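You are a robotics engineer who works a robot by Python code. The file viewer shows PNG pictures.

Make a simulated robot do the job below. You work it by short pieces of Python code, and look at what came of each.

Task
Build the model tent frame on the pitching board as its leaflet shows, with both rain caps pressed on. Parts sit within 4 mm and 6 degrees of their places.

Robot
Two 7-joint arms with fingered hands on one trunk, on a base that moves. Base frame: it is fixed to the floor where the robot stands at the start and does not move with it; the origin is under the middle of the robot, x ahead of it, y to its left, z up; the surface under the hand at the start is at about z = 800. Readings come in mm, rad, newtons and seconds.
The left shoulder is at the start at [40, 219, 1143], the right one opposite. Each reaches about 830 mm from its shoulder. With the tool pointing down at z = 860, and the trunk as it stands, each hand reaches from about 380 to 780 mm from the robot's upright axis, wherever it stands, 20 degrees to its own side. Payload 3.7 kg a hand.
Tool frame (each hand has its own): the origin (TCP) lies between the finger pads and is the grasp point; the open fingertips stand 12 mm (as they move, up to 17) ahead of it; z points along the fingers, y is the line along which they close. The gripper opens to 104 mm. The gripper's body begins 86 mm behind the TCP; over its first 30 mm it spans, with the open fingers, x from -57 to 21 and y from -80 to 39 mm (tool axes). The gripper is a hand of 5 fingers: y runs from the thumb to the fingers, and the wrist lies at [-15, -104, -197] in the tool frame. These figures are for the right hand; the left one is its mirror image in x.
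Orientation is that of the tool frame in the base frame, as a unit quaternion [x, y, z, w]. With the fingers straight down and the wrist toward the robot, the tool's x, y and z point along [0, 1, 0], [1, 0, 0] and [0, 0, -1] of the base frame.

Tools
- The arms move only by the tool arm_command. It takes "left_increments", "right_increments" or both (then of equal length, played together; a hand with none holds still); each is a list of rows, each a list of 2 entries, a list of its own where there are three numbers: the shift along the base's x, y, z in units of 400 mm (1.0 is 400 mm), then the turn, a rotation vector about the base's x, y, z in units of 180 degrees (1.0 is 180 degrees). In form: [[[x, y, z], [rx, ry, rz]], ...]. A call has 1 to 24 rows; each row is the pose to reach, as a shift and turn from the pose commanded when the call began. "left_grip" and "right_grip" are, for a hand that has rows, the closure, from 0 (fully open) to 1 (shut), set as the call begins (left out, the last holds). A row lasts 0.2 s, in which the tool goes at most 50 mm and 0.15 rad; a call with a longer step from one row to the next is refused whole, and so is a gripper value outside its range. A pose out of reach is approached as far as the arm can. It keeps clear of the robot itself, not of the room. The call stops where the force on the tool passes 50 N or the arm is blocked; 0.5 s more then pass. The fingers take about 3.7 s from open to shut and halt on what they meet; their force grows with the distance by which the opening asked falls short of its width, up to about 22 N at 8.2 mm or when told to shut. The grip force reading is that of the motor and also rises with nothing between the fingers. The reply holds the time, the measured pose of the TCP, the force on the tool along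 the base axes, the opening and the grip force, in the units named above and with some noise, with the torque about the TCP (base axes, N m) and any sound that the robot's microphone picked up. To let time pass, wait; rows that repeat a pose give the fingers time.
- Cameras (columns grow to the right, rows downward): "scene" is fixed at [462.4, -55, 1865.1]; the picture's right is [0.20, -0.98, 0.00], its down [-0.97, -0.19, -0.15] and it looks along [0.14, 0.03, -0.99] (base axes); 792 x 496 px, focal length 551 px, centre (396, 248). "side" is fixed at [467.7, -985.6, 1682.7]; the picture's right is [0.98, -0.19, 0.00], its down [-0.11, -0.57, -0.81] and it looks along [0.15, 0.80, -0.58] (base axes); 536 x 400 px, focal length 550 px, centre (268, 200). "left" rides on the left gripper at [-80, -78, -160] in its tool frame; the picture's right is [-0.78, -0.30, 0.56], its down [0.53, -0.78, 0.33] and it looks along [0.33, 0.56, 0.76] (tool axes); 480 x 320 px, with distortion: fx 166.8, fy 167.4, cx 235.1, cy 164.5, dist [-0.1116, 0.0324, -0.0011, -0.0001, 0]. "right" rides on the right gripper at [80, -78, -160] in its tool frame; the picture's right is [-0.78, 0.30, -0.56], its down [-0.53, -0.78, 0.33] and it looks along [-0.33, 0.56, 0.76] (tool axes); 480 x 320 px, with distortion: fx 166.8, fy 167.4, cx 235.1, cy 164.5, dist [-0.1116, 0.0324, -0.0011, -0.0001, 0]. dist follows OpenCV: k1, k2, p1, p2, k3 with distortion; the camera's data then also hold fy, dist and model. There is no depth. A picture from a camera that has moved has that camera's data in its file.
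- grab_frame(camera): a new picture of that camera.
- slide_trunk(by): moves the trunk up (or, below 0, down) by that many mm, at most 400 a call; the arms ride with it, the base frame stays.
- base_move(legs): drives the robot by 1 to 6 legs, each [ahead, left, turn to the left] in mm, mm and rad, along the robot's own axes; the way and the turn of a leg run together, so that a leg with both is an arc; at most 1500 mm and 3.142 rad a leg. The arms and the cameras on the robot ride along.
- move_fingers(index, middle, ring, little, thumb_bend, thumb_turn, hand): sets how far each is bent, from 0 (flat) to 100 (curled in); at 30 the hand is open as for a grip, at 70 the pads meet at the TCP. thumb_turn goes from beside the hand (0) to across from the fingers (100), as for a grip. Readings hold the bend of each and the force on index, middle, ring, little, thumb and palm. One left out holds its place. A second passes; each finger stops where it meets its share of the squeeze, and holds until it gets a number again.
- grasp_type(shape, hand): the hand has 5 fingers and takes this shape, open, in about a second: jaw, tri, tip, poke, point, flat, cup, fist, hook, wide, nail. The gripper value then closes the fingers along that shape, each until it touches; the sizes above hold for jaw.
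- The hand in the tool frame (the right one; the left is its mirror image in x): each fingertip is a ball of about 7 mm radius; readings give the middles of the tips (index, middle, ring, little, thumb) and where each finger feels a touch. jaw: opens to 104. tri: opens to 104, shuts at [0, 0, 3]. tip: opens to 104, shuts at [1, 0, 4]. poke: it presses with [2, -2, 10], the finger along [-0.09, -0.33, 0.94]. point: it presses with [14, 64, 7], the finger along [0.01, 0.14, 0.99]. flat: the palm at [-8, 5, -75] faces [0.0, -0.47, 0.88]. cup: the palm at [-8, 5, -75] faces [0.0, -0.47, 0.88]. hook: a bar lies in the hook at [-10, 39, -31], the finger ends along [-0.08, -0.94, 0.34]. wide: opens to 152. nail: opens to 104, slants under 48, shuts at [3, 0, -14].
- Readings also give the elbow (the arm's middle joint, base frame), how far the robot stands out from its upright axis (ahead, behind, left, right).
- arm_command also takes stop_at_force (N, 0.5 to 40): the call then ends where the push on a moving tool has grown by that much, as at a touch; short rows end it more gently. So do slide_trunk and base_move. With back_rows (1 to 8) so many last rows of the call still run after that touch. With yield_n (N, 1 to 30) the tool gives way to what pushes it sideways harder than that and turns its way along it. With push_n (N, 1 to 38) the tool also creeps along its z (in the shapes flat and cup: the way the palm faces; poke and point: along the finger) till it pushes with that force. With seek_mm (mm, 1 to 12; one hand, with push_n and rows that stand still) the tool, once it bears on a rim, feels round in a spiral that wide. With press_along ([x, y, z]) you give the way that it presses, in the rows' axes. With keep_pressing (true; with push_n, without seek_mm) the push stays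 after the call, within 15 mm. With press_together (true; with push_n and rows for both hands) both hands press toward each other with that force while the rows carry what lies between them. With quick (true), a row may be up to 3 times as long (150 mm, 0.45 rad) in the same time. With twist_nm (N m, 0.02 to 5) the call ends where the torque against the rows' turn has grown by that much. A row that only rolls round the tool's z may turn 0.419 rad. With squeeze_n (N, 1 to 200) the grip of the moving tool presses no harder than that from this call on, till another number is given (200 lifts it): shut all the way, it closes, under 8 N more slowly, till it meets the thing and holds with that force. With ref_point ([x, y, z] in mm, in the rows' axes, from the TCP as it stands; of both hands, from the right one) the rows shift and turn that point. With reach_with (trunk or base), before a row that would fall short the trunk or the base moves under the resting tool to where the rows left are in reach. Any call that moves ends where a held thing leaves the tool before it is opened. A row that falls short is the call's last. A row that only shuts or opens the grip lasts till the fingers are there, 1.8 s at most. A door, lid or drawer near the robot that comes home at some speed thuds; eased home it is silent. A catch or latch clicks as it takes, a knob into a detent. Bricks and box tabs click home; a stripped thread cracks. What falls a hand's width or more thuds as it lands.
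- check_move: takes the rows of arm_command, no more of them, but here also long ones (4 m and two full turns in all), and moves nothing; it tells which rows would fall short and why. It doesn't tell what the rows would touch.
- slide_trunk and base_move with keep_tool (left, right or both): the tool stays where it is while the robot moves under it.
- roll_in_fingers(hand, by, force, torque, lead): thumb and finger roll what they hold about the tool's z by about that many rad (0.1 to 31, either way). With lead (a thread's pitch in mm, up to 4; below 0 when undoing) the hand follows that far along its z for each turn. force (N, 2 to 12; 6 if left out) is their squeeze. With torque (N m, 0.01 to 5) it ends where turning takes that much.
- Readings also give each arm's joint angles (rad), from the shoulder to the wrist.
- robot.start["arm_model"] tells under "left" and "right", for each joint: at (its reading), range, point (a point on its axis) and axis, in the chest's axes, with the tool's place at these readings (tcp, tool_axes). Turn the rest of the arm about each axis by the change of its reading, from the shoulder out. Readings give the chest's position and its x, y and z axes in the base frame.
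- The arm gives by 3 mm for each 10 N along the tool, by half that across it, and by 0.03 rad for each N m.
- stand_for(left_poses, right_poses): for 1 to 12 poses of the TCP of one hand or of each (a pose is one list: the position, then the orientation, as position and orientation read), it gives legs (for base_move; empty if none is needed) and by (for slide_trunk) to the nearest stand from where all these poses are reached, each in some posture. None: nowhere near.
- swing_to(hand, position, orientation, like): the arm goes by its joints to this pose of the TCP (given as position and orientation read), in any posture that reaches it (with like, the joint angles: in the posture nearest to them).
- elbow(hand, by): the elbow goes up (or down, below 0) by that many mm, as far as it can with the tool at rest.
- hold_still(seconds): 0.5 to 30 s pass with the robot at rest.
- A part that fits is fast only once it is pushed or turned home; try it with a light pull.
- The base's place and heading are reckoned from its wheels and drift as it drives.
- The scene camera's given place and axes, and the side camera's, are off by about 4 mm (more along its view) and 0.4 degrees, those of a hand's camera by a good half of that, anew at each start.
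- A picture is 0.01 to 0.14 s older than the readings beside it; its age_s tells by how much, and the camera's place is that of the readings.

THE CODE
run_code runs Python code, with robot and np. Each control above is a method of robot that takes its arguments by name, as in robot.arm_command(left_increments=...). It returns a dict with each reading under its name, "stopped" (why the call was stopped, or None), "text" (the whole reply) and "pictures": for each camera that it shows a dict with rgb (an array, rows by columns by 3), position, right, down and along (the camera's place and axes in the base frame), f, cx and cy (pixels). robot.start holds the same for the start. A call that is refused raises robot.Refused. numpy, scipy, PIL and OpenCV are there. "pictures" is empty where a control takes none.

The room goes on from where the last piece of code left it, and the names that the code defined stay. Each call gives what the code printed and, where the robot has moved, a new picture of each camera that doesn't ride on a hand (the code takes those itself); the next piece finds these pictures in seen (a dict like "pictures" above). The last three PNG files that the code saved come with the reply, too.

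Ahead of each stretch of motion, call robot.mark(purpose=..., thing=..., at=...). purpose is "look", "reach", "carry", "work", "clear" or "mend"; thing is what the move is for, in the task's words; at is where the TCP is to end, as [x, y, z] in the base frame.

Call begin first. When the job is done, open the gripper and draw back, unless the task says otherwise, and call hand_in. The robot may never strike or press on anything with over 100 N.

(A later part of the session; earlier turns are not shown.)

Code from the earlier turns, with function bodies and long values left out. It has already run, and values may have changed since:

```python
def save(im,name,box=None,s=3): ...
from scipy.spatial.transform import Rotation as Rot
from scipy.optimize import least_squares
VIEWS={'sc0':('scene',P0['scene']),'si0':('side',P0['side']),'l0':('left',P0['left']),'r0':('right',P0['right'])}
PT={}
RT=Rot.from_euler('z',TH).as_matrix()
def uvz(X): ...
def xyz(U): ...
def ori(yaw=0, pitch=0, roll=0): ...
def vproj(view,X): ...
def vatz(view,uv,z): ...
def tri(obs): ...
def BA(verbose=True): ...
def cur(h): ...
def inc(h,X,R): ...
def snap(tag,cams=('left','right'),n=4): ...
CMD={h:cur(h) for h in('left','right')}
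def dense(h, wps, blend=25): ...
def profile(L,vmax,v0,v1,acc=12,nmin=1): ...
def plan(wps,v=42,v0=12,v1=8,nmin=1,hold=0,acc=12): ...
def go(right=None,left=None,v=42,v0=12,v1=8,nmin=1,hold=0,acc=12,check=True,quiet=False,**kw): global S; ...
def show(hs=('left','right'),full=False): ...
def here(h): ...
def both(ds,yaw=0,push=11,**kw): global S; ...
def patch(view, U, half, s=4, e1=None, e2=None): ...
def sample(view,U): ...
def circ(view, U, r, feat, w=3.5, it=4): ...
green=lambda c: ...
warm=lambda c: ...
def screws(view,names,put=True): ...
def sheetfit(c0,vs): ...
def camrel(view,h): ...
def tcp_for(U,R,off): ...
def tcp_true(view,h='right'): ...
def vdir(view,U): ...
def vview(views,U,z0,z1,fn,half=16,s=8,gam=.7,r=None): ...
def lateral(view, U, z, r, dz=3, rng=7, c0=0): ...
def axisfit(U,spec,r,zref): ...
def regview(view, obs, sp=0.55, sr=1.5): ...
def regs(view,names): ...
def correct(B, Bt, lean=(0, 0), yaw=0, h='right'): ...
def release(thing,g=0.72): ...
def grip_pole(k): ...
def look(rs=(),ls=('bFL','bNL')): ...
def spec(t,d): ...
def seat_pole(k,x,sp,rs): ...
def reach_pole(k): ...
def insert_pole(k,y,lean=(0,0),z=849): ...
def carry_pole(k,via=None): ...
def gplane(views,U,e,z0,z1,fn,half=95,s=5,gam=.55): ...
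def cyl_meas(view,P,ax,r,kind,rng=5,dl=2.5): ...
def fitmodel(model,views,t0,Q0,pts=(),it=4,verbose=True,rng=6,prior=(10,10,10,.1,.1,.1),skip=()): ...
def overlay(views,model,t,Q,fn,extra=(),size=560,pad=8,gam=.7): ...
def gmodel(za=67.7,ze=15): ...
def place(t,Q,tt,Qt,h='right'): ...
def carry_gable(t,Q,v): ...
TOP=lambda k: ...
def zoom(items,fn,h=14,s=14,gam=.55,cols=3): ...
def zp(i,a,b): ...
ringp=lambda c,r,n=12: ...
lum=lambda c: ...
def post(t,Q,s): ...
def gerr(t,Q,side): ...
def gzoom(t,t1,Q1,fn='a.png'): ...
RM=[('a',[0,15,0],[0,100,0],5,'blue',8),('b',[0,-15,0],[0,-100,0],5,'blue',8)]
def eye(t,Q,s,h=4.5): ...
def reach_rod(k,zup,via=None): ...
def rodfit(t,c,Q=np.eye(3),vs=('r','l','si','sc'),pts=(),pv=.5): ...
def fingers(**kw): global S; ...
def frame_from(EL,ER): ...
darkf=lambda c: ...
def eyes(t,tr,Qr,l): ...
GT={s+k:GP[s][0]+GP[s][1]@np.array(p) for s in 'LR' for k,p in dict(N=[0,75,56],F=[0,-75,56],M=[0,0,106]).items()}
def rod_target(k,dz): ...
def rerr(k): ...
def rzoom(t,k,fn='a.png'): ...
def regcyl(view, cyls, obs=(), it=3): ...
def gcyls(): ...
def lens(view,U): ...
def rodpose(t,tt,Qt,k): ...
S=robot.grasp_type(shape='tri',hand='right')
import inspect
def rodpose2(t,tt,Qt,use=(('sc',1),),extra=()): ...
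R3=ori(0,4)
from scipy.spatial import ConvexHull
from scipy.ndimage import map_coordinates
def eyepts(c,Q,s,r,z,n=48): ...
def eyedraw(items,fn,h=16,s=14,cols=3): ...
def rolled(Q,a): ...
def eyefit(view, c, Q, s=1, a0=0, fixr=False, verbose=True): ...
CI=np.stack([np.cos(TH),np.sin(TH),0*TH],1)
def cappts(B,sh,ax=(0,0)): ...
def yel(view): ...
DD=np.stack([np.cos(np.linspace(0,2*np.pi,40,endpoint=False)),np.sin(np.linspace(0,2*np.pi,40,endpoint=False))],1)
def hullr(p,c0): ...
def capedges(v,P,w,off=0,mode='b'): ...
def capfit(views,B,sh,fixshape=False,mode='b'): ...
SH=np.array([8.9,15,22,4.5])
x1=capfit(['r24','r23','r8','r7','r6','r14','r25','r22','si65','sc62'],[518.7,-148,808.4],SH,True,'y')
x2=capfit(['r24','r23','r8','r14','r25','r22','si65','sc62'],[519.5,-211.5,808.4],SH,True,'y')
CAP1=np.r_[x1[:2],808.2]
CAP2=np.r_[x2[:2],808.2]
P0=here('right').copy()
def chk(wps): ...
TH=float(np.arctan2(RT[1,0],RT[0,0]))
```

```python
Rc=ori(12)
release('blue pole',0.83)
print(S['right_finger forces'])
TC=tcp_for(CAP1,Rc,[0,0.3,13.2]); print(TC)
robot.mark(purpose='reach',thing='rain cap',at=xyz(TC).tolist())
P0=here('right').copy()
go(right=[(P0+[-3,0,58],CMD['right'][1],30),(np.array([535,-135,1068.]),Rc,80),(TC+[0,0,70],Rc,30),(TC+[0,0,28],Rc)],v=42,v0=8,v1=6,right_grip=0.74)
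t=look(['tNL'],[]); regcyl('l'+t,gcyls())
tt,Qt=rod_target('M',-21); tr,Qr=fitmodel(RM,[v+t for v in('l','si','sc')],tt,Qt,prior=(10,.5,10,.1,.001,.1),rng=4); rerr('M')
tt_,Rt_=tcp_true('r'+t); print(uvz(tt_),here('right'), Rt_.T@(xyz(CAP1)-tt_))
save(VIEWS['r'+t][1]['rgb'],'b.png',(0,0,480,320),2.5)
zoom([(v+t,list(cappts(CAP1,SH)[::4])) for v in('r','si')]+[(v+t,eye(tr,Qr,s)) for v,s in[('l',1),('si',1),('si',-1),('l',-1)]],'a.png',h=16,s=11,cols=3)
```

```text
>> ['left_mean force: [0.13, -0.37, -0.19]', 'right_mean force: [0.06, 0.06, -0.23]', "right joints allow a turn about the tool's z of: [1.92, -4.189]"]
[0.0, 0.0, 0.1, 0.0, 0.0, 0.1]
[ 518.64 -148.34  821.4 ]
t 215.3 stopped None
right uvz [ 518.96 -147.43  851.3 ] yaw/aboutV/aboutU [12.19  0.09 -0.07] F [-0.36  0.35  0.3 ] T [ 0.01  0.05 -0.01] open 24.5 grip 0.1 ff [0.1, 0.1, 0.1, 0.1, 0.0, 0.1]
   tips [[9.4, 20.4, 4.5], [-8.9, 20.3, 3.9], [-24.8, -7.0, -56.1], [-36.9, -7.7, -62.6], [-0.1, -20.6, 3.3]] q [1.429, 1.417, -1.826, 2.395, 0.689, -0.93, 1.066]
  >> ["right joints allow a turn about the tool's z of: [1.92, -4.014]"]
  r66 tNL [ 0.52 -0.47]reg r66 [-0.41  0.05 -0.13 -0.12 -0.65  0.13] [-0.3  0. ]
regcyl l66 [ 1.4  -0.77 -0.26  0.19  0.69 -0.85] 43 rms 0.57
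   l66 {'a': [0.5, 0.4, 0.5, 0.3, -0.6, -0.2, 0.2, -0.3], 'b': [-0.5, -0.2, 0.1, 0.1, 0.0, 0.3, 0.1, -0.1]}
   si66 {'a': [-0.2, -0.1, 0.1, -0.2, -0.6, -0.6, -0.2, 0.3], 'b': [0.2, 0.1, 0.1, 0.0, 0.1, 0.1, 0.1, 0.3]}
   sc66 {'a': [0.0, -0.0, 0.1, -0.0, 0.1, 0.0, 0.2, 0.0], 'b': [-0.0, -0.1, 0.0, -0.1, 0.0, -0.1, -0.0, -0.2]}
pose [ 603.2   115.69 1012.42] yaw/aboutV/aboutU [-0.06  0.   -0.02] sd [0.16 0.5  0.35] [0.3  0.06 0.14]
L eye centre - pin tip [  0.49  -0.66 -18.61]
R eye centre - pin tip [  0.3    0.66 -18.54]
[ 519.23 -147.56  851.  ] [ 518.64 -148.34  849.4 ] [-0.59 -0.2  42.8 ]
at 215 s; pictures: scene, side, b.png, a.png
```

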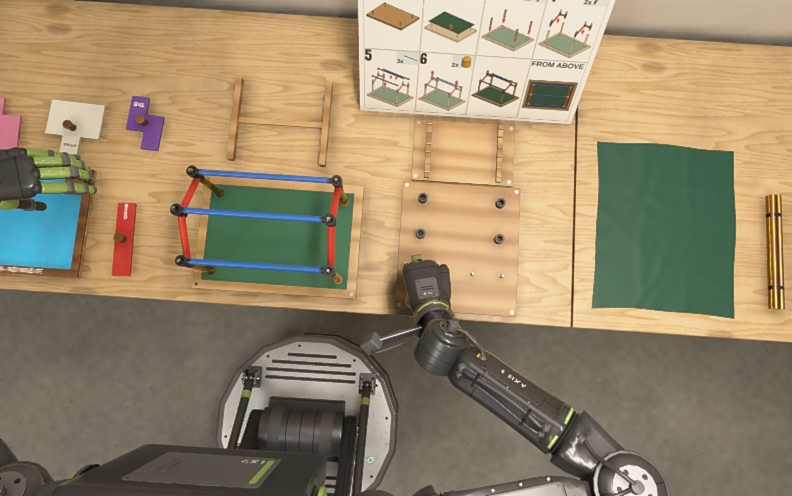

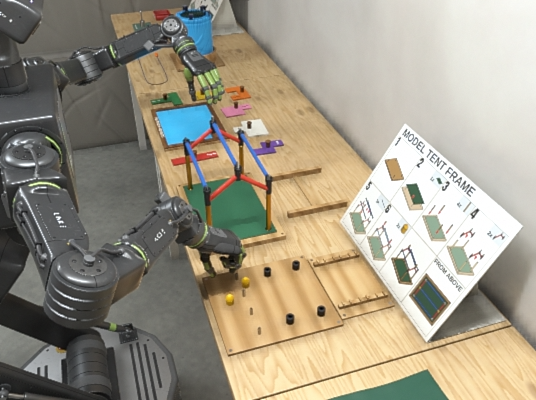

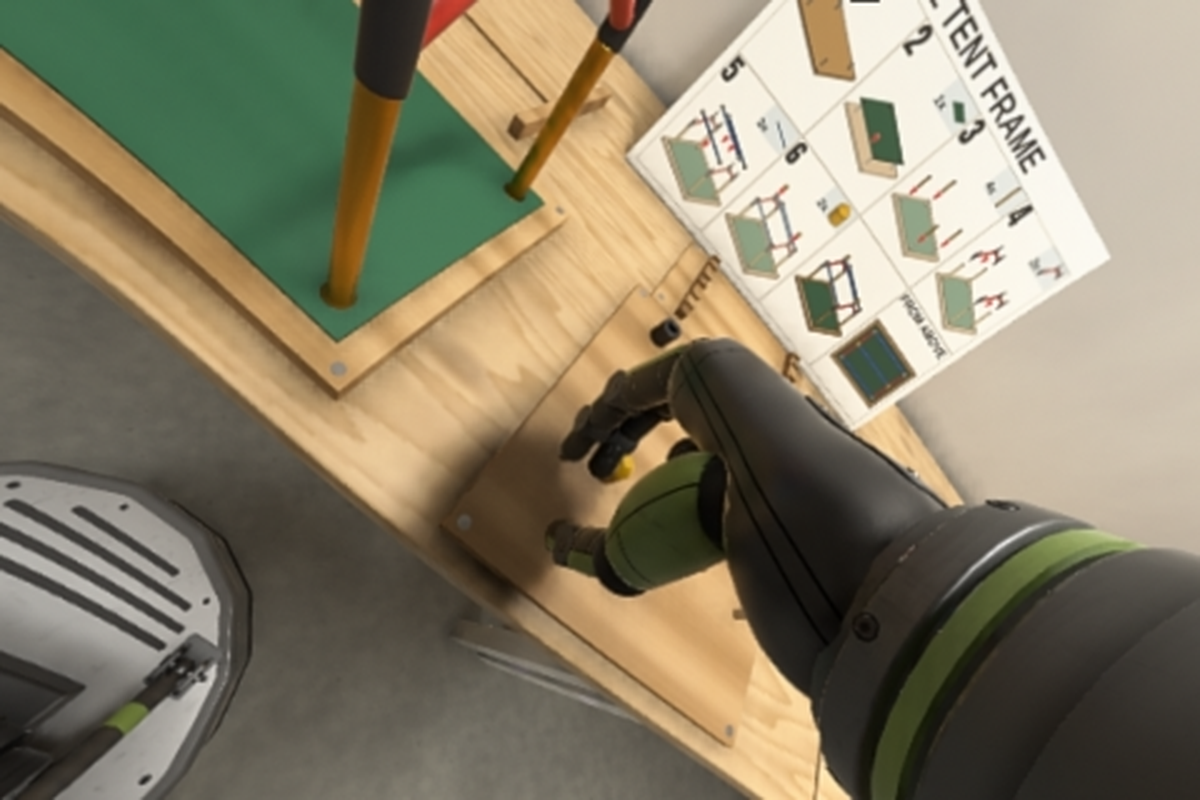

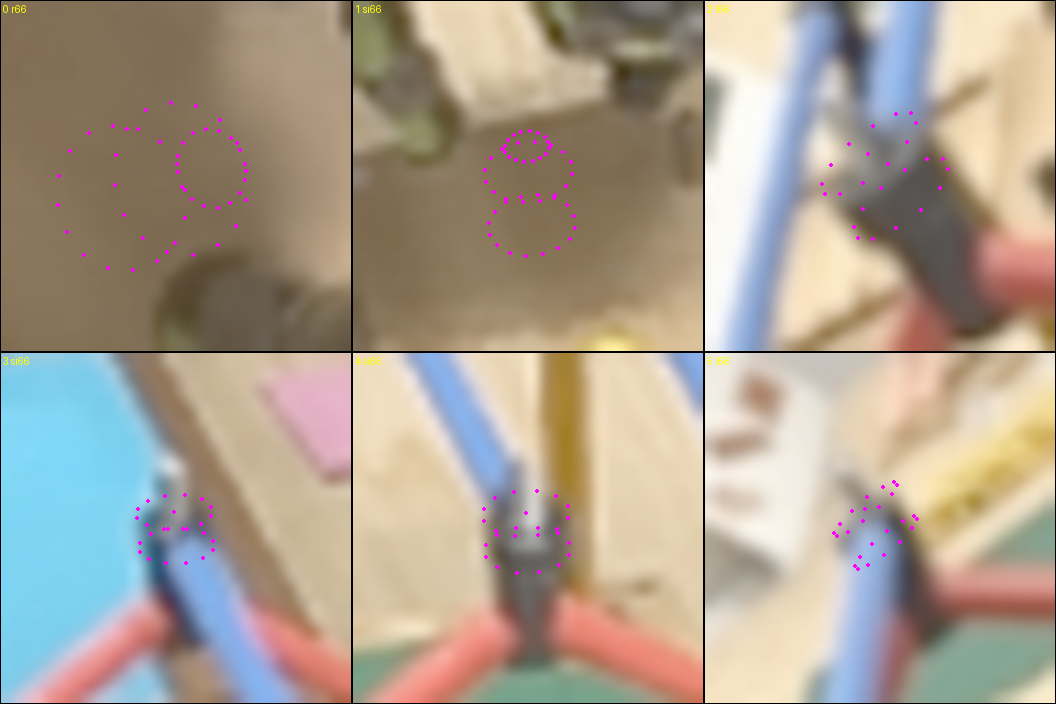

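```python
print([l for l in S['text'].split('\n') if 'sound' in l or 'hear' in l])
X=uvz(vatz('si66',np.array([245.5,282.5]),819)); print(X)
t=look(['tNL','bNR','tNR'] if 'tNR' in PT else ['tNL','bNR'],[])
x=capfit(['si66','si67'],np.r_[X[:2],808.2],SH,True,'y')
def capfit_z(views,B,z=None,mode='y',ax=False):
    x=np.r_[np.array(B,float),0,0]
    for it in range(4):
        E=[capedges(v,cappts(x[:3],SH,x[3:]),2.5 if it<2 else 1.6,0,mode) for v in views]
        def f(y):
            P=xyz(cappts(y[:3],SH,y[3:]))
            return np.concatenate([(hullr(vproj(v,P),E[i][0])-E[i][1])*E[i][2] for i,v in enumerate(views)]+[[(y[2]-(z or 0))*(30 if z else 0)],y[3:]*(3 if ax else 1000)])
        r=least_squares(f,x,loss='cauchy' if it else 'soft_l1',f_scale=.3,x_scale=[1,1,1,.05,.05]); x=r.x
    print('cap',x,'rms %.2f'%np.sqrt(np.mean(r.fun**2))); return x
x=capfit_z(['si66','si67'],np.r_[X[:2],808.6],808.6); capfit_z(['si65'],CAP1+[0,0,.4],808.6); capfit_z(['si65'],CAP2+[0,0,.4],808.6); capfit_z(['si66','si67'],CAP2+[0,0,.4],808.6)
zoom([(v,list(cappts(x[:3],SH)[::4])) for v in('r66','si66','sc66','r67','si67','l67')],'a.png',h=20,s=10,cols=3)
save(VIEWS['si67'][1]['rgb'],'b.png',(180,220,320,360),7)
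```

```text
[]
[ 566.46 -172.58  819.  ]
  r67 tNL [ 0.54 -0.46]  r67 bNR [ 0.33 -0.29]  r67 tNR [ 0.67 -1.35]reg r67 [-0.43  0.11  0.1  -0.09 -0.85  0.83] [-0.2  0.3  0.2 -0.2 -0.4 -0. ]
[589.67 -87.42 723.68] [ 8.9 15.  22.   4.5] rms 0.17 {'si66': [-0.0, -0.0], 'si67': [0.0, -0.0]}
cap [ 567.02 -171.11  808.6    -0.     -0.  ] rms 0.28
cap [ 518.86 -147.18  808.6    -0.      0.  ] rms 0.20
cap [ 520.01 -210.53  808.6    -0.      0.  ] rms 0.21
cap [ 520.12 -209.76  808.6    -0.      0.  ] rms 0.27
at 215 s; pictures: a.png, b.png
```

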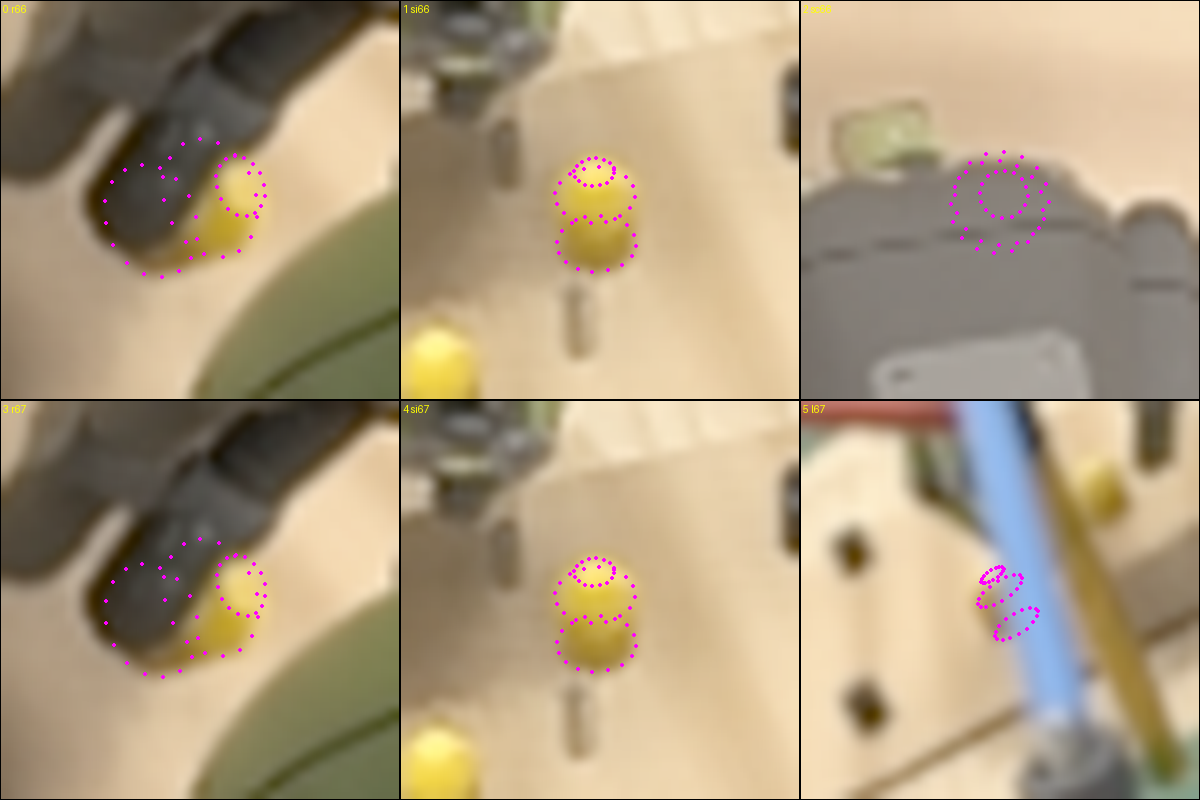

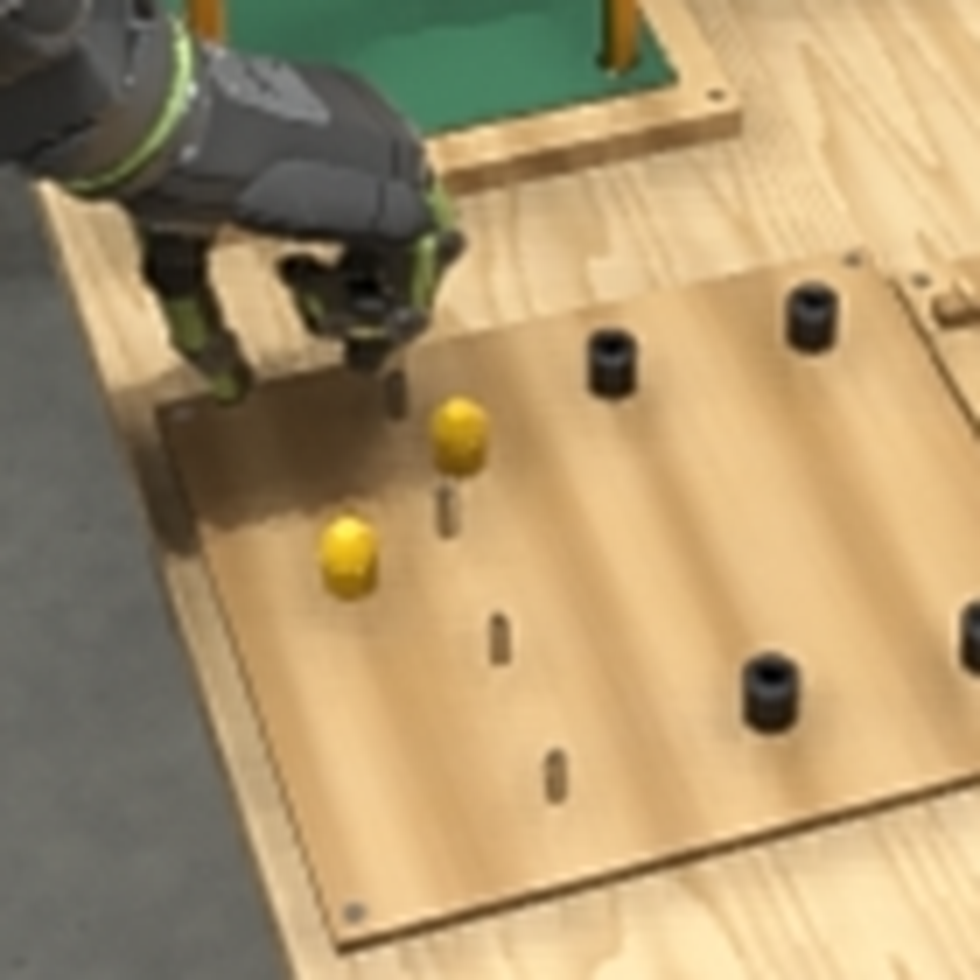

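```python
print('socket',uvz(vatz('sc66',np.array([420.5,233.5]),825)), uvz(tri([('sc66',np.array([420.5,233.5])),('si67',np.array([180+613/7,220+343/7]))])))
print('pegs',[uvz(vatz('sc62',np.array(p),825)) for p in([414,270.5],[443.5,272])])
CAP1=np.array([567,-172,808.2]); Rc=ori(0)
TC=tcp_for(CAP1,Rc,[0,0.3,13.2])+[-.4,-.6,0]
robot.mark(purpose='reach',thing='rain cap',at=xyz(TC).tolist())
go(right=[(TC+[-6,3,30],Rc,8),(TC+[0,0,24],Rc)],v=22,v0=10,v1=5)
t=look(['tNL','bNR','tNR'],[])
x=capfit_z(['si'+t,'r'+t],np.r_[CAP1[:2],808.6],808.6)
tt_,Rt_=tcp_true('r'+t); print(uvz(tt_),here('right'), Rt_.T@(xyz(x[:3])-tt_))
zoom([(v+t,list(cappts(x[:3],SH)[::4])) for v in('r','si')],'a.png',h=24,s=11,cols=3)
```

```text
socket [ 623.75 -153.09  825.  ] [ 624.28 -153.17  825.74]
pegs [array([ 552.5 , -145.19,  825.  ]), array([ 553.41, -200.72,  825.  ])]
t 216.8 stopped None
right uvz [ 566.31 -173.62  843.9 ] yaw/aboutV/aboutU [0.51 0.24 0.1 ] F [-0.67  0.29 -1.1 ] T [ 0.01  0.02 -0.03] open 24.5 grip 0.1 ff [0.0, 0.0, 0.1, 0.0, 0.0, 0.1]
   tips [[9.4, 20.4, 4.5], [-8.9, 20.3, 3.9], [-24.8, -7.0, -56.1], [-36.9, -7.7, -62.6], [-0.1, -20.6, 3.3]] q [1.415, 1.333, -1.782, 2.244, 0.695, -0.993, 1.204]
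  >> ["right joints allow a turn about the tool's z of: [1.92, -3.84]"]
  r68 tNL [ 0.22 -0.81]  r68 bNR [ 0.37 -1.02]  r68 tNR [ 0.19 -0.59]reg r68 [-0.41 -0.29 -0.65  0.34 -0.96 -0.05] [ 0.2 -0.4 -0.5  0.1  0.1  0.1]
cap [ 566.06 -172.24  808.6    -0.     -0.  ] rms 0.43
[ 565.83 -173.11  844.67] [ 566.3 -172.6  845.4] [ 0.76  0.4  36.07]
at 217 s; pictures: scene, side, a.png
```

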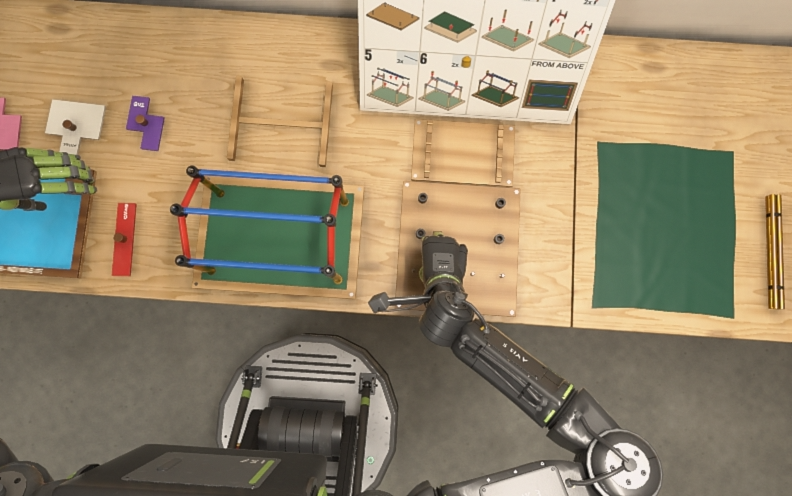

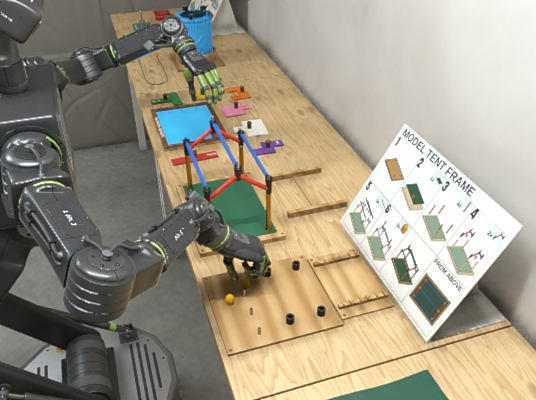

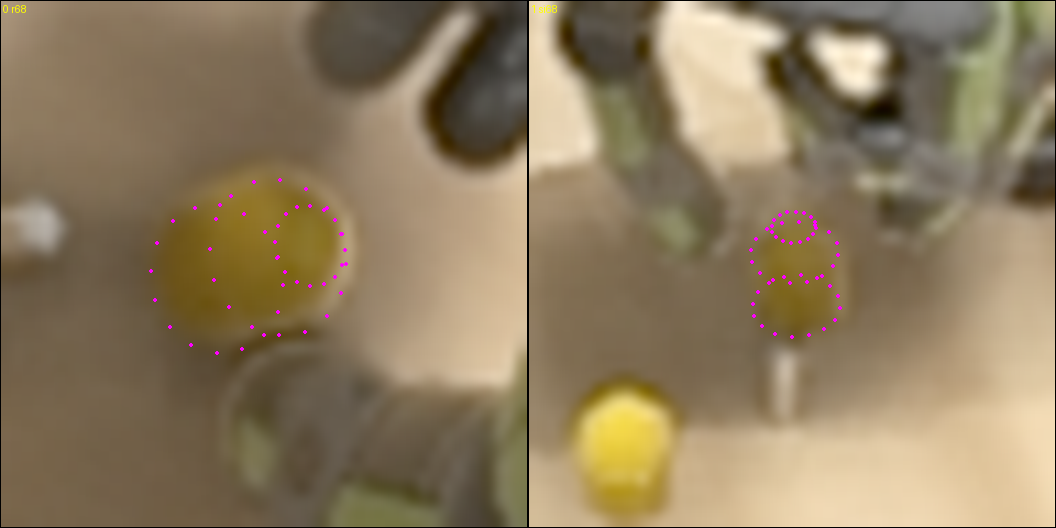

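```python
TC2=np.array([566.8,-171.9,821.8])
go(right=[(TC2+[0,0,14],Rc,4),(TC2,Rc)],v=8,v0=6,v1=3,stop_at_force=4)
if not S['stopped'] and max(S['right_finger forces'])<.6:
    go(right=[(here('right'),None)],nmin=1,right_grip=1.0,squeeze_n=10,check=False)
t=look(['tNL','bNR','tNR'],[])
zoom([(v+t,list(cappts(CAP1+[0,0,.4],SH)[::4])) for v in('r','si')],'a.png',h=24,s=11,cols=3)
```

```text
t 218.2 stopped None
right uvz [ 565.99 -172.27  822.9 ] yaw/aboutV/aboutU [0.51 0.16 0.01] F [-0.52  0.67  0.1 ] T [-0.01  0.   -0.01] open 24.5 grip 0.1 ff [0.1, 0.1, 0.1, 0.0, 0.0, 0.0]
   tips [[9.4, 20.4, 4.5], [-8.9, 20.3, 3.9], [-24.8, -7.0, -56.1], [-36.9, -7.7, -62.6], [-0.1, -20.6, 3.3]] q [1.358, 1.309, -1.798, 2.215, 0.618, -0.96, 1.251]
  >> ["right joints allow a turn about the tool's z of: [1.92, -0.524]"]
t 219.7 stopped None
right uvz [ 565.98 -172.37  823.  ] yaw/aboutV/aboutU [0.51 0.16 0.01] F [-0.22  0.63 -0.1 ] T [ 0.02 -0.01  0.04] open 7.3 grip 7.4 ff [4.6, 3.3, 0.0, 0.0, 7.7, 0.0]
   tips [[8.5, 10.9, 4.9], [-8.9, 10.0, 3.5], [-24.8, -6.9, -61.1], [-35.8, -6.4, -66.7], [-0.4, -14.4, 3.5]] q [1.358, 1.309, -1.798, 2.215, 0.618, -0.962, 1.251]
  >> ['left_mean force: [0.06, 0.01, -0.06]', 'right_mean force: [-0.04, 0.01, 0.07]', 'right_touch: [[6.0, 6.8, 4.4], [-6.1, 5.5, 4.4], -, -, [-0.3, -8.2, 2.8]]', "right joints allow a turn about the tool's z of: [1.92, -0.524]"]
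  r69 tNL [0.16 1.  ]  r69 bNR [ 0.24 -0.06]  r69 tNR [-0.25  2.75]reg r69 [ 1.04 -0.07 -1.02  0.6  -0.12 -1.62] [ 1.3  0.4 -0.7 -0.2  0.3 -0.3]
at 220 s; pictures: scene, side, a.png
```

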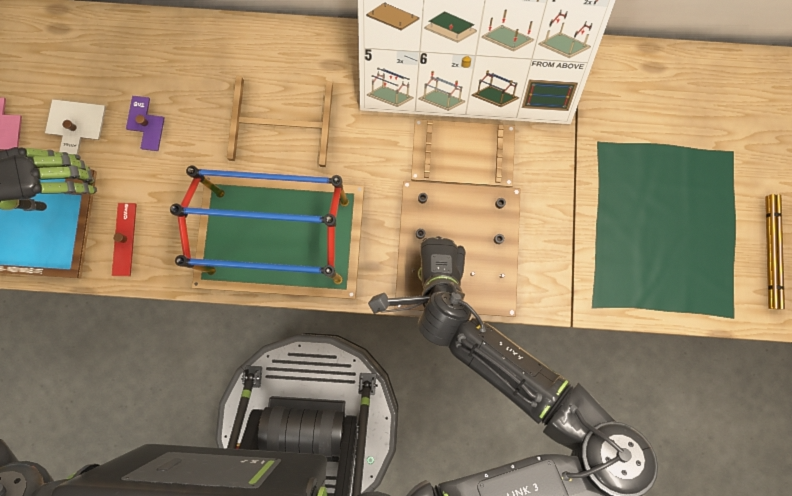

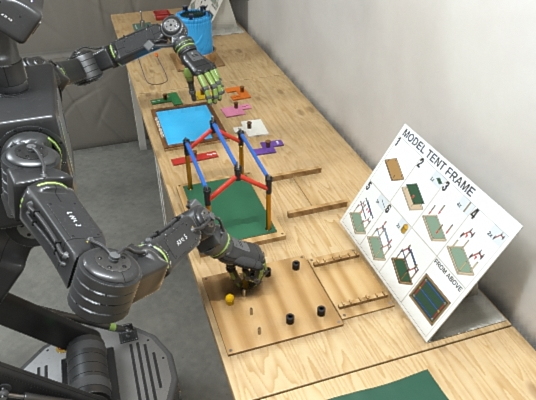

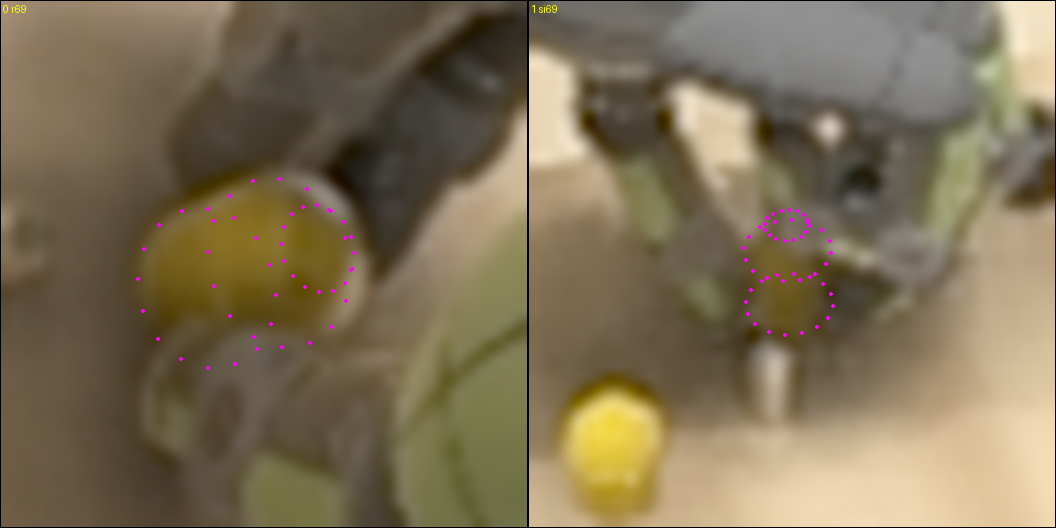

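```python
Rl=ori(15); OFF=np.array([0.3,0.3,14.5])
U_=tcp_for(GT['LM']+[0,0,9],Rl,OFF)
robot.mark(purpose='carry',thing='rain cap',at=xyz(U_+[0,0,-10]).tolist())
P0=here('right').copy()
go(right=[(P0+[0,0,50],Rc,20),(np.array([570,-135,1075.]),ori(6),90),(U_+[0,-5,25],Rl,25),(U_,Rl)],v=42,v0=6,v1=6,acc=10)
def gcyls2():
    c=list(gcyls())
    for k,dz in(('N',-13),('F',-13),('M',-18.6)):
        a,Q=rod_target(k,dz); c.append((a+Q@[0,100,0],a+Q@[0,-100,0],5,'blue',8))
    return c
t=look([],[]); regcyl('r'+t,gcyls2()); regcyl('l'+t,gcyls2())
tt_,Rt_=tcp_true('r'+t); Bc=uvz(tt_+Rt_@OFF); print(uvz(tt_),here('right'),'cap bottom - tip',Bc-GT['LM'])
def pinpts(k): return [GT[k]+[0,0,-z] for z in (0,4,8,12)]+list(GT[k]+[0,0,-14]+CI[::4]*9)
zoom([(v+t,list(cappts(Bc,SH)[::4])+pinpts('LM')) for v in('r','l','si','sc')],'a.png',h=24,s=11,cols=2)
save(VIEWS['r'+t][1]['rgb'],'b.png',(0,0,480,320),2.5)
```

```text
t 224.7 stopped None
right uvz [ 603.84  234.7  1055.4 ] yaw/aboutV/aboutU [15.24  0.1  -0.06] F [-0.65 -0.32  0.2 ] T [ 0.01 -0.03  0.  ] open 7.9 grip 9.9 ff [5.4, 3.8, 0.1, 0.0, 9.7, 0.0]
   tips [[9.1, 11.3, 3.1], [-9.6, 9.9, 4.4], [-25.1, -4.4, -66.0], [-36.6, -6.4, -70.5], [0.1, -12.9, 2.8]] q [1.895, 0.054, -1.552, 1.63, 1.267, -1.433, 1.358]
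  >> ['right_touch: [[5.9, 7.6, 4.3], [-7.8, 5.5, 3.6], -, -, [-0.9, -8.0, 2.8]]', "right joints allow a turn about the tool's z of: [1.222, -2.443]"]
regcyl r70 [-0.09 -0.28 -0.33 -0.48  0.48 -0.12] 55 rms 0.52
regcyl l70 [ 1.61 -0.16  0.2  -0.23  0.46  0.07] 68 rms 0.51
[ 603.02  236.91 1056.37] [ 602.61  235.98 1054.5 ] cap bottom - tip [ 0.4   0.9  10.87]
at 225 s; pictures: scene, side, a.png, b.png
```

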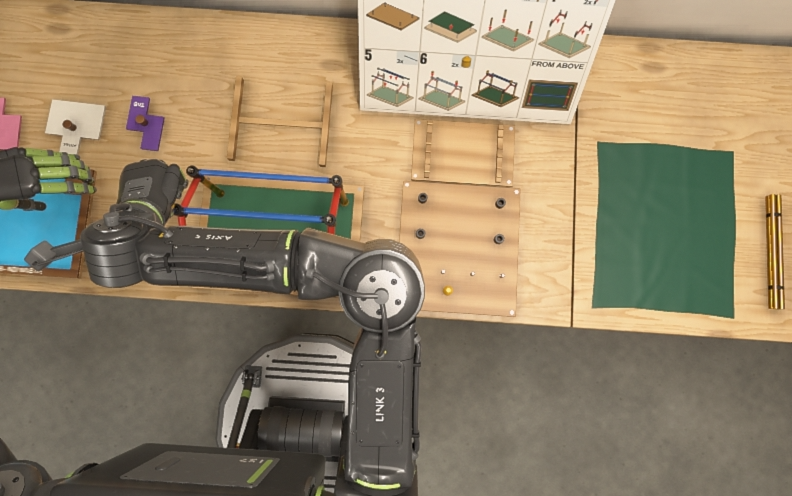

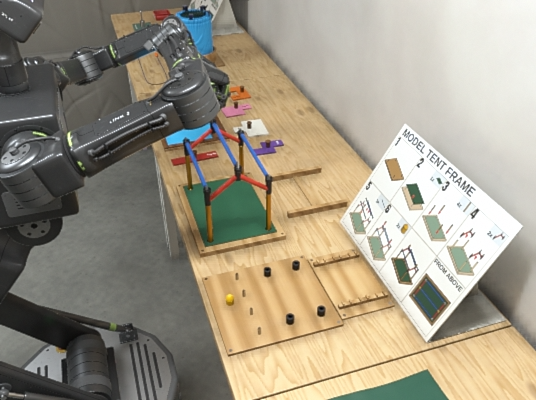

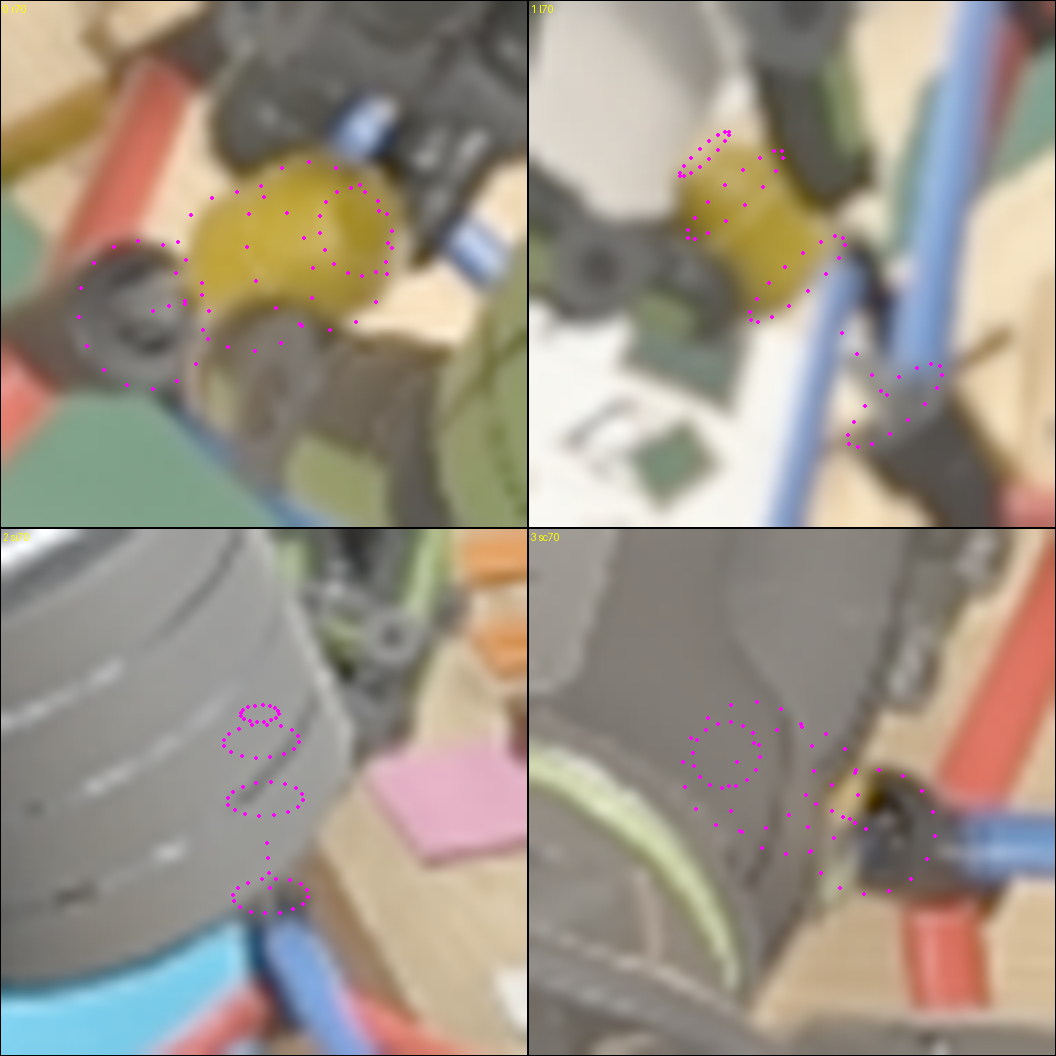

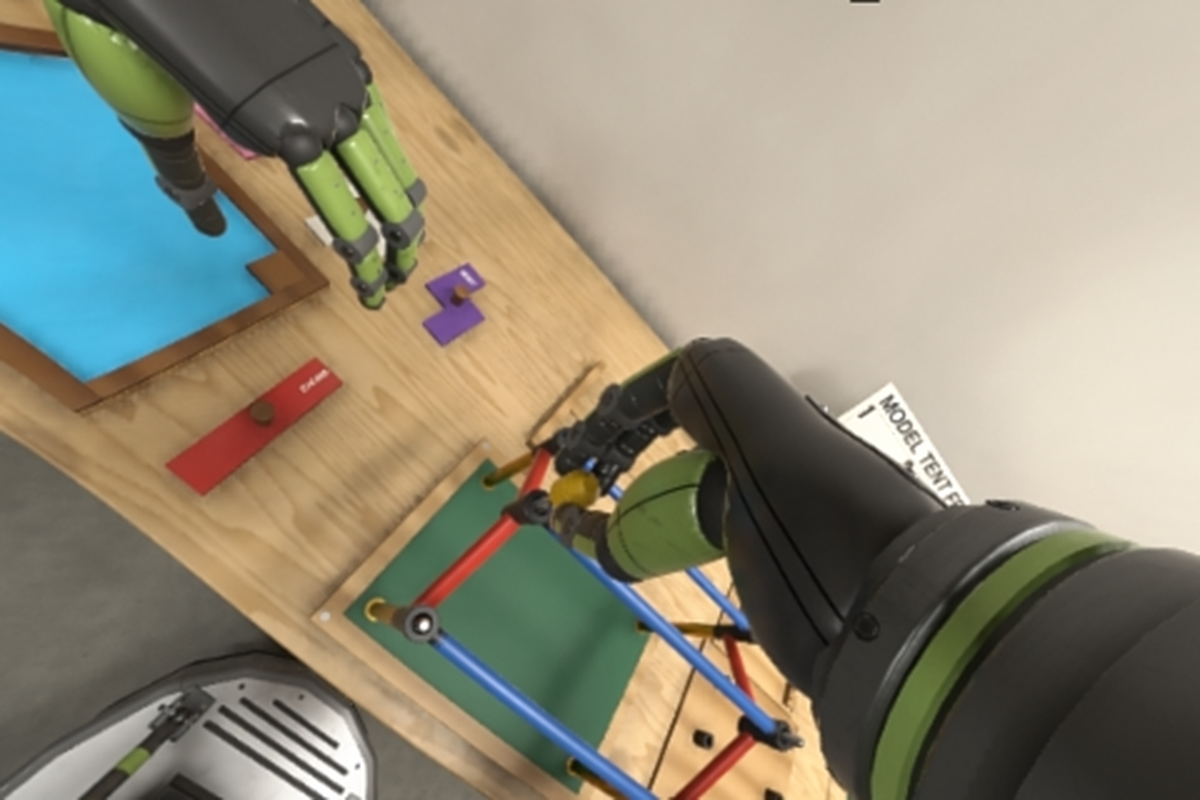

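```python
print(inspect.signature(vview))
x=capfit_z(['r70','l70'],Bc,None,ax=True); print(x[:3]-GT['LM'],np.degrees(x[3:]))
x0=capfit_z(['r70','l70'],Bc,None,ax=False); print(x0[:3]-GT['LM'])
zoom([(v+t,list(cappts(x[:3],SH,x[3:])[::4])+pinpts('LM')) for v in('r','l')]+[('sc66',pinpts('LM')),('sc66',pinpts('RM'))],'a.png',h=22,s=12,cols=2)
vview(['r70','l70'],GT['LM'],995,1070,'b.png',r=9)
```

```text
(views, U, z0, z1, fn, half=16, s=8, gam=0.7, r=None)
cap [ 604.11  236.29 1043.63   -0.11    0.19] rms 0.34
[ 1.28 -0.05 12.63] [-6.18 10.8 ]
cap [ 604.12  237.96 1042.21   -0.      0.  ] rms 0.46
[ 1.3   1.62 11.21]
at 225 s; pictures: a.png, b.png
```

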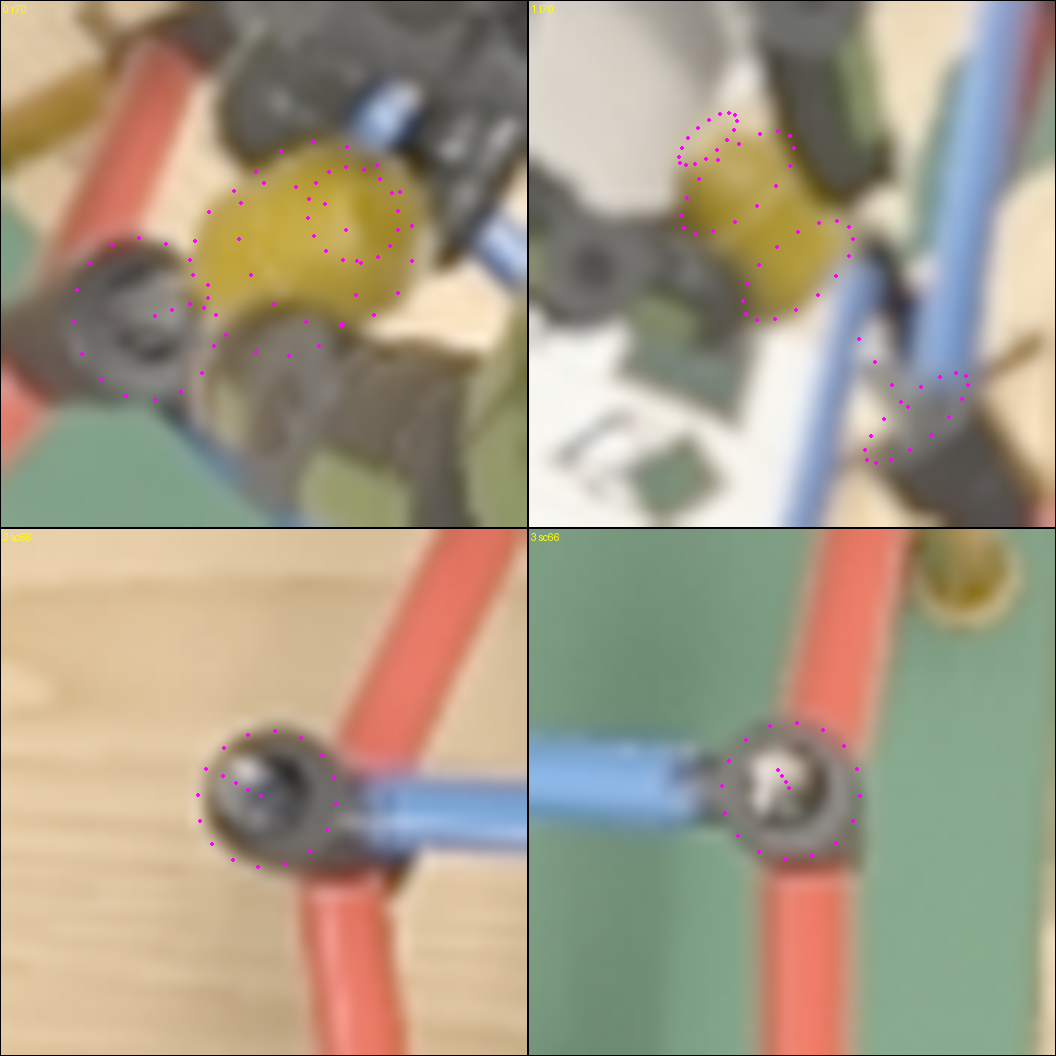

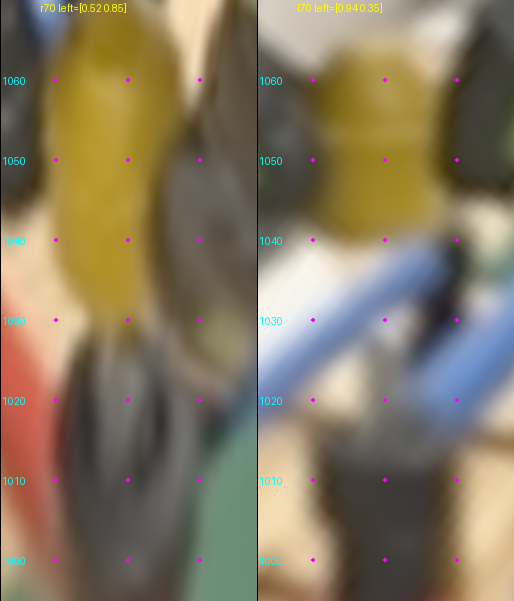

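```python
P0=here('right')+[-1.0,0.4,0]
go(right=[(P0+[0,0,-7],Rl,2),(P0+[0,0,-25],Rl)],v=3,v0=4,v1=2,stop_at_force=3)
t=look([],[]); regcyl('r'+t,gcyls2()); regcyl('l'+t,gcyls2())
tt_,Rt_=tcp_true('r'+t); Bc=uvz(tt_+Rt_@OFF); print(uvz(tt_),here('right'),'cap bottom - tip',Bc-GT['LM'])
vview(['r'+t,'l'+t,'si'+t],GT['LM'],995,1065,'b.png',r=9,half=22,s=9)
```

```text
t 226.8 stopped None
right uvz [ 602.18  237.34 1031.6 ] yaw/aboutV/aboutU [15.24  0.1  -0.06] F [ 0.44 -0.46  1.9 ] T [ 0.01 -0.    0.01] open 7.9 grip 9.8 ff [5.6, 4.2, 0.0, 0.1, 9.9, 0.0]
   tips [[9.1, 11.3, 3.1], [-9.6, 9.9, 4.4], [-25.1, -4.4, -66.0], [-36.6, -6.4, -70.5], [0.1, -12.9, 2.8]] q [1.857, 0.054, -1.581, 1.662, 1.218, -1.417, 1.398]
  >> ['right_touch: [[6.7, 7.6, 4.0], [-6.7, 5.9, 3.8], -, -, [0.0, -8.4, 2.8]]', "right joints allow a turn about the tool's z of: [1.222, -2.443]"]
regcyl r71 [ 0.5   1.07 -1.39 -2.1   1.49  0.12] 41 rms 0.50
regcyl l71 [ 1.09  0.02  0.28 -0.07  1.04 -0.24] 57 rms 0.48
[ 600.45  236.98 1032.17] [ 601.61  236.38 1029.5 ] cap bottom - tip [ -2.17   0.95 -13.34]
at 227 s; pictures: scene, side, b.png
```

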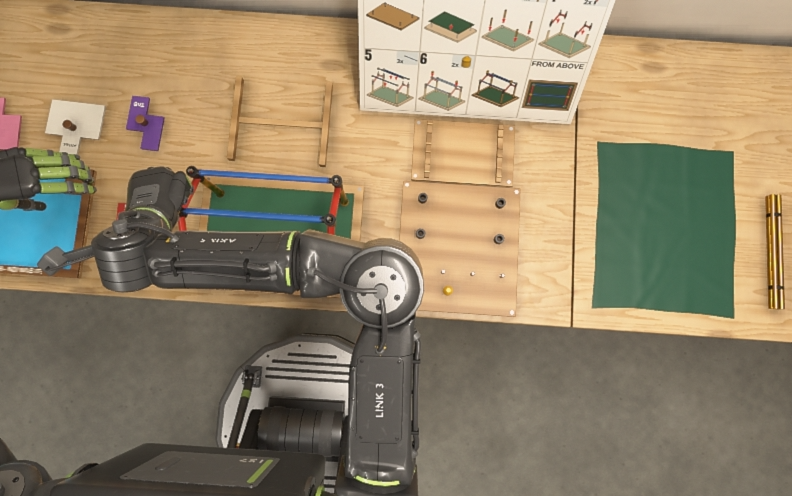

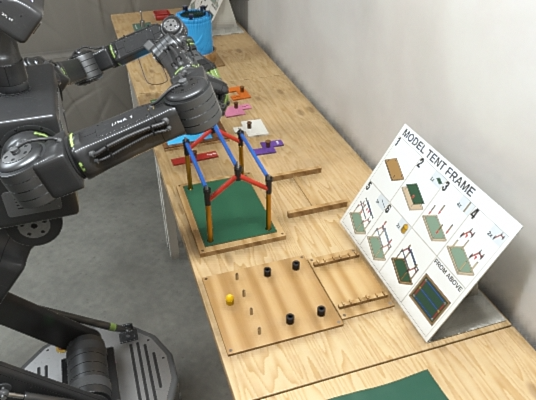

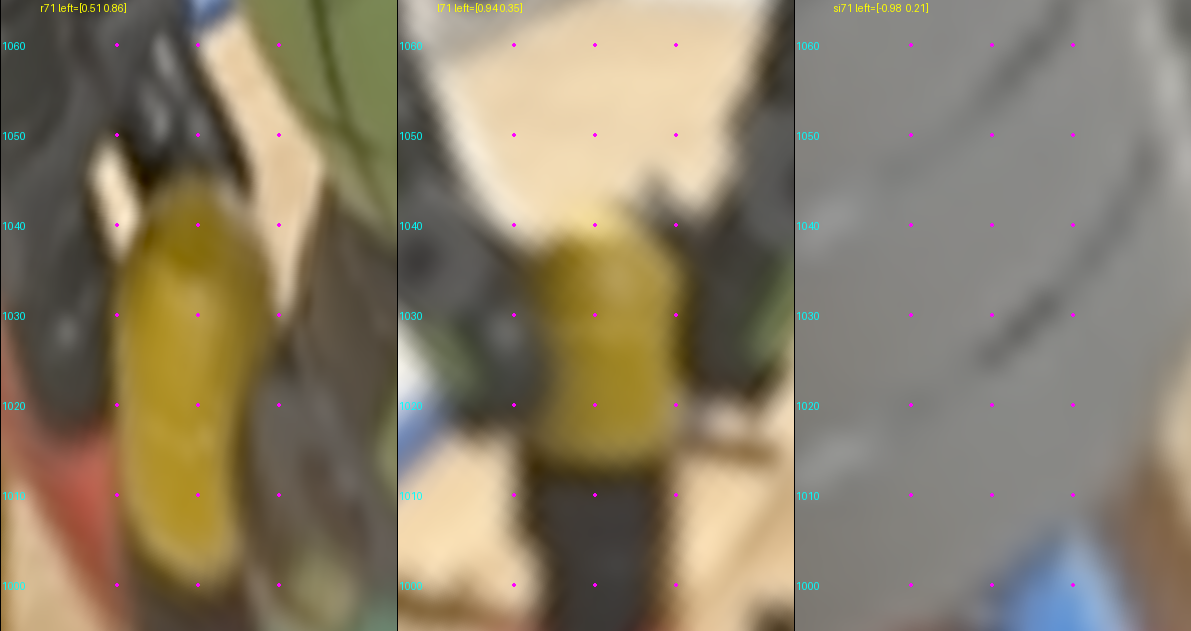

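```python
P0=here('right').copy()
robot.mark(purpose='work',thing='rain cap',at=xyz(P0+[0,0,-3]).tolist())
go(right=[(P0+[.3,0,-7],Rl)],v=1.2,v0=1,v1=1,stop_at_force=15,squeeze_n=20,right_grip=1.0)
t=look([],[]); regcyl('r'+t,gcyls2()); regcyl('l'+t,gcyls2())
tt_,Rt_=tcp_true('r'+t); print(uvz(tt_),here('right'))
vview(['r'+t,'l71','l'+t],GT['LM'],995,1065,'b.png',r=9,half=22,s=9)
```

```text
t 228.6 stopped None
right uvz [ 602.5   235.99 1028.2 ] yaw/aboutV/aboutU [15.24 -0.41 -0.  ] F [ 0.67 -0.29 10.9 ] T [-0.01 -0.04 -0.05] open 7.2 grip 19.3 ff [11.5, 10.7, 0.1, 0.0, 21.2, 0.1]
   tips [[9.5, 9.0, 3.5], [-9.3, 9.7, 3.2], [-24.7, -3.8, -65.1], [-36.6, -6.4, -70.5], [0.2, -13.6, 3.5]] q [1.85, 0.058, -1.585, 1.669, 1.204, -1.412, 1.407]
  >> ['right_touch: [[8.0, 5.5, 3.9], [-5.4, 7.6, 5.4], -, -, [-0.6, -7.9, 3.0]]', "right joints allow a turn about the tool's z of: [1.222, -2.443]", 'heard: snap']
regcyl r72 [-0.34  0.68 -1.45 -1.83  0.3   0.33] 39 rms 0.51
regcyl l72 [ 0.92  0.06  0.25 -0.08  0.87 -0.3 ] 57 rms 0.50
[ 600.98  236.48 1029.3 ] [ 601.91  236.38 1022.5 ]
at 229 s; pictures: scene, side, b.png
```

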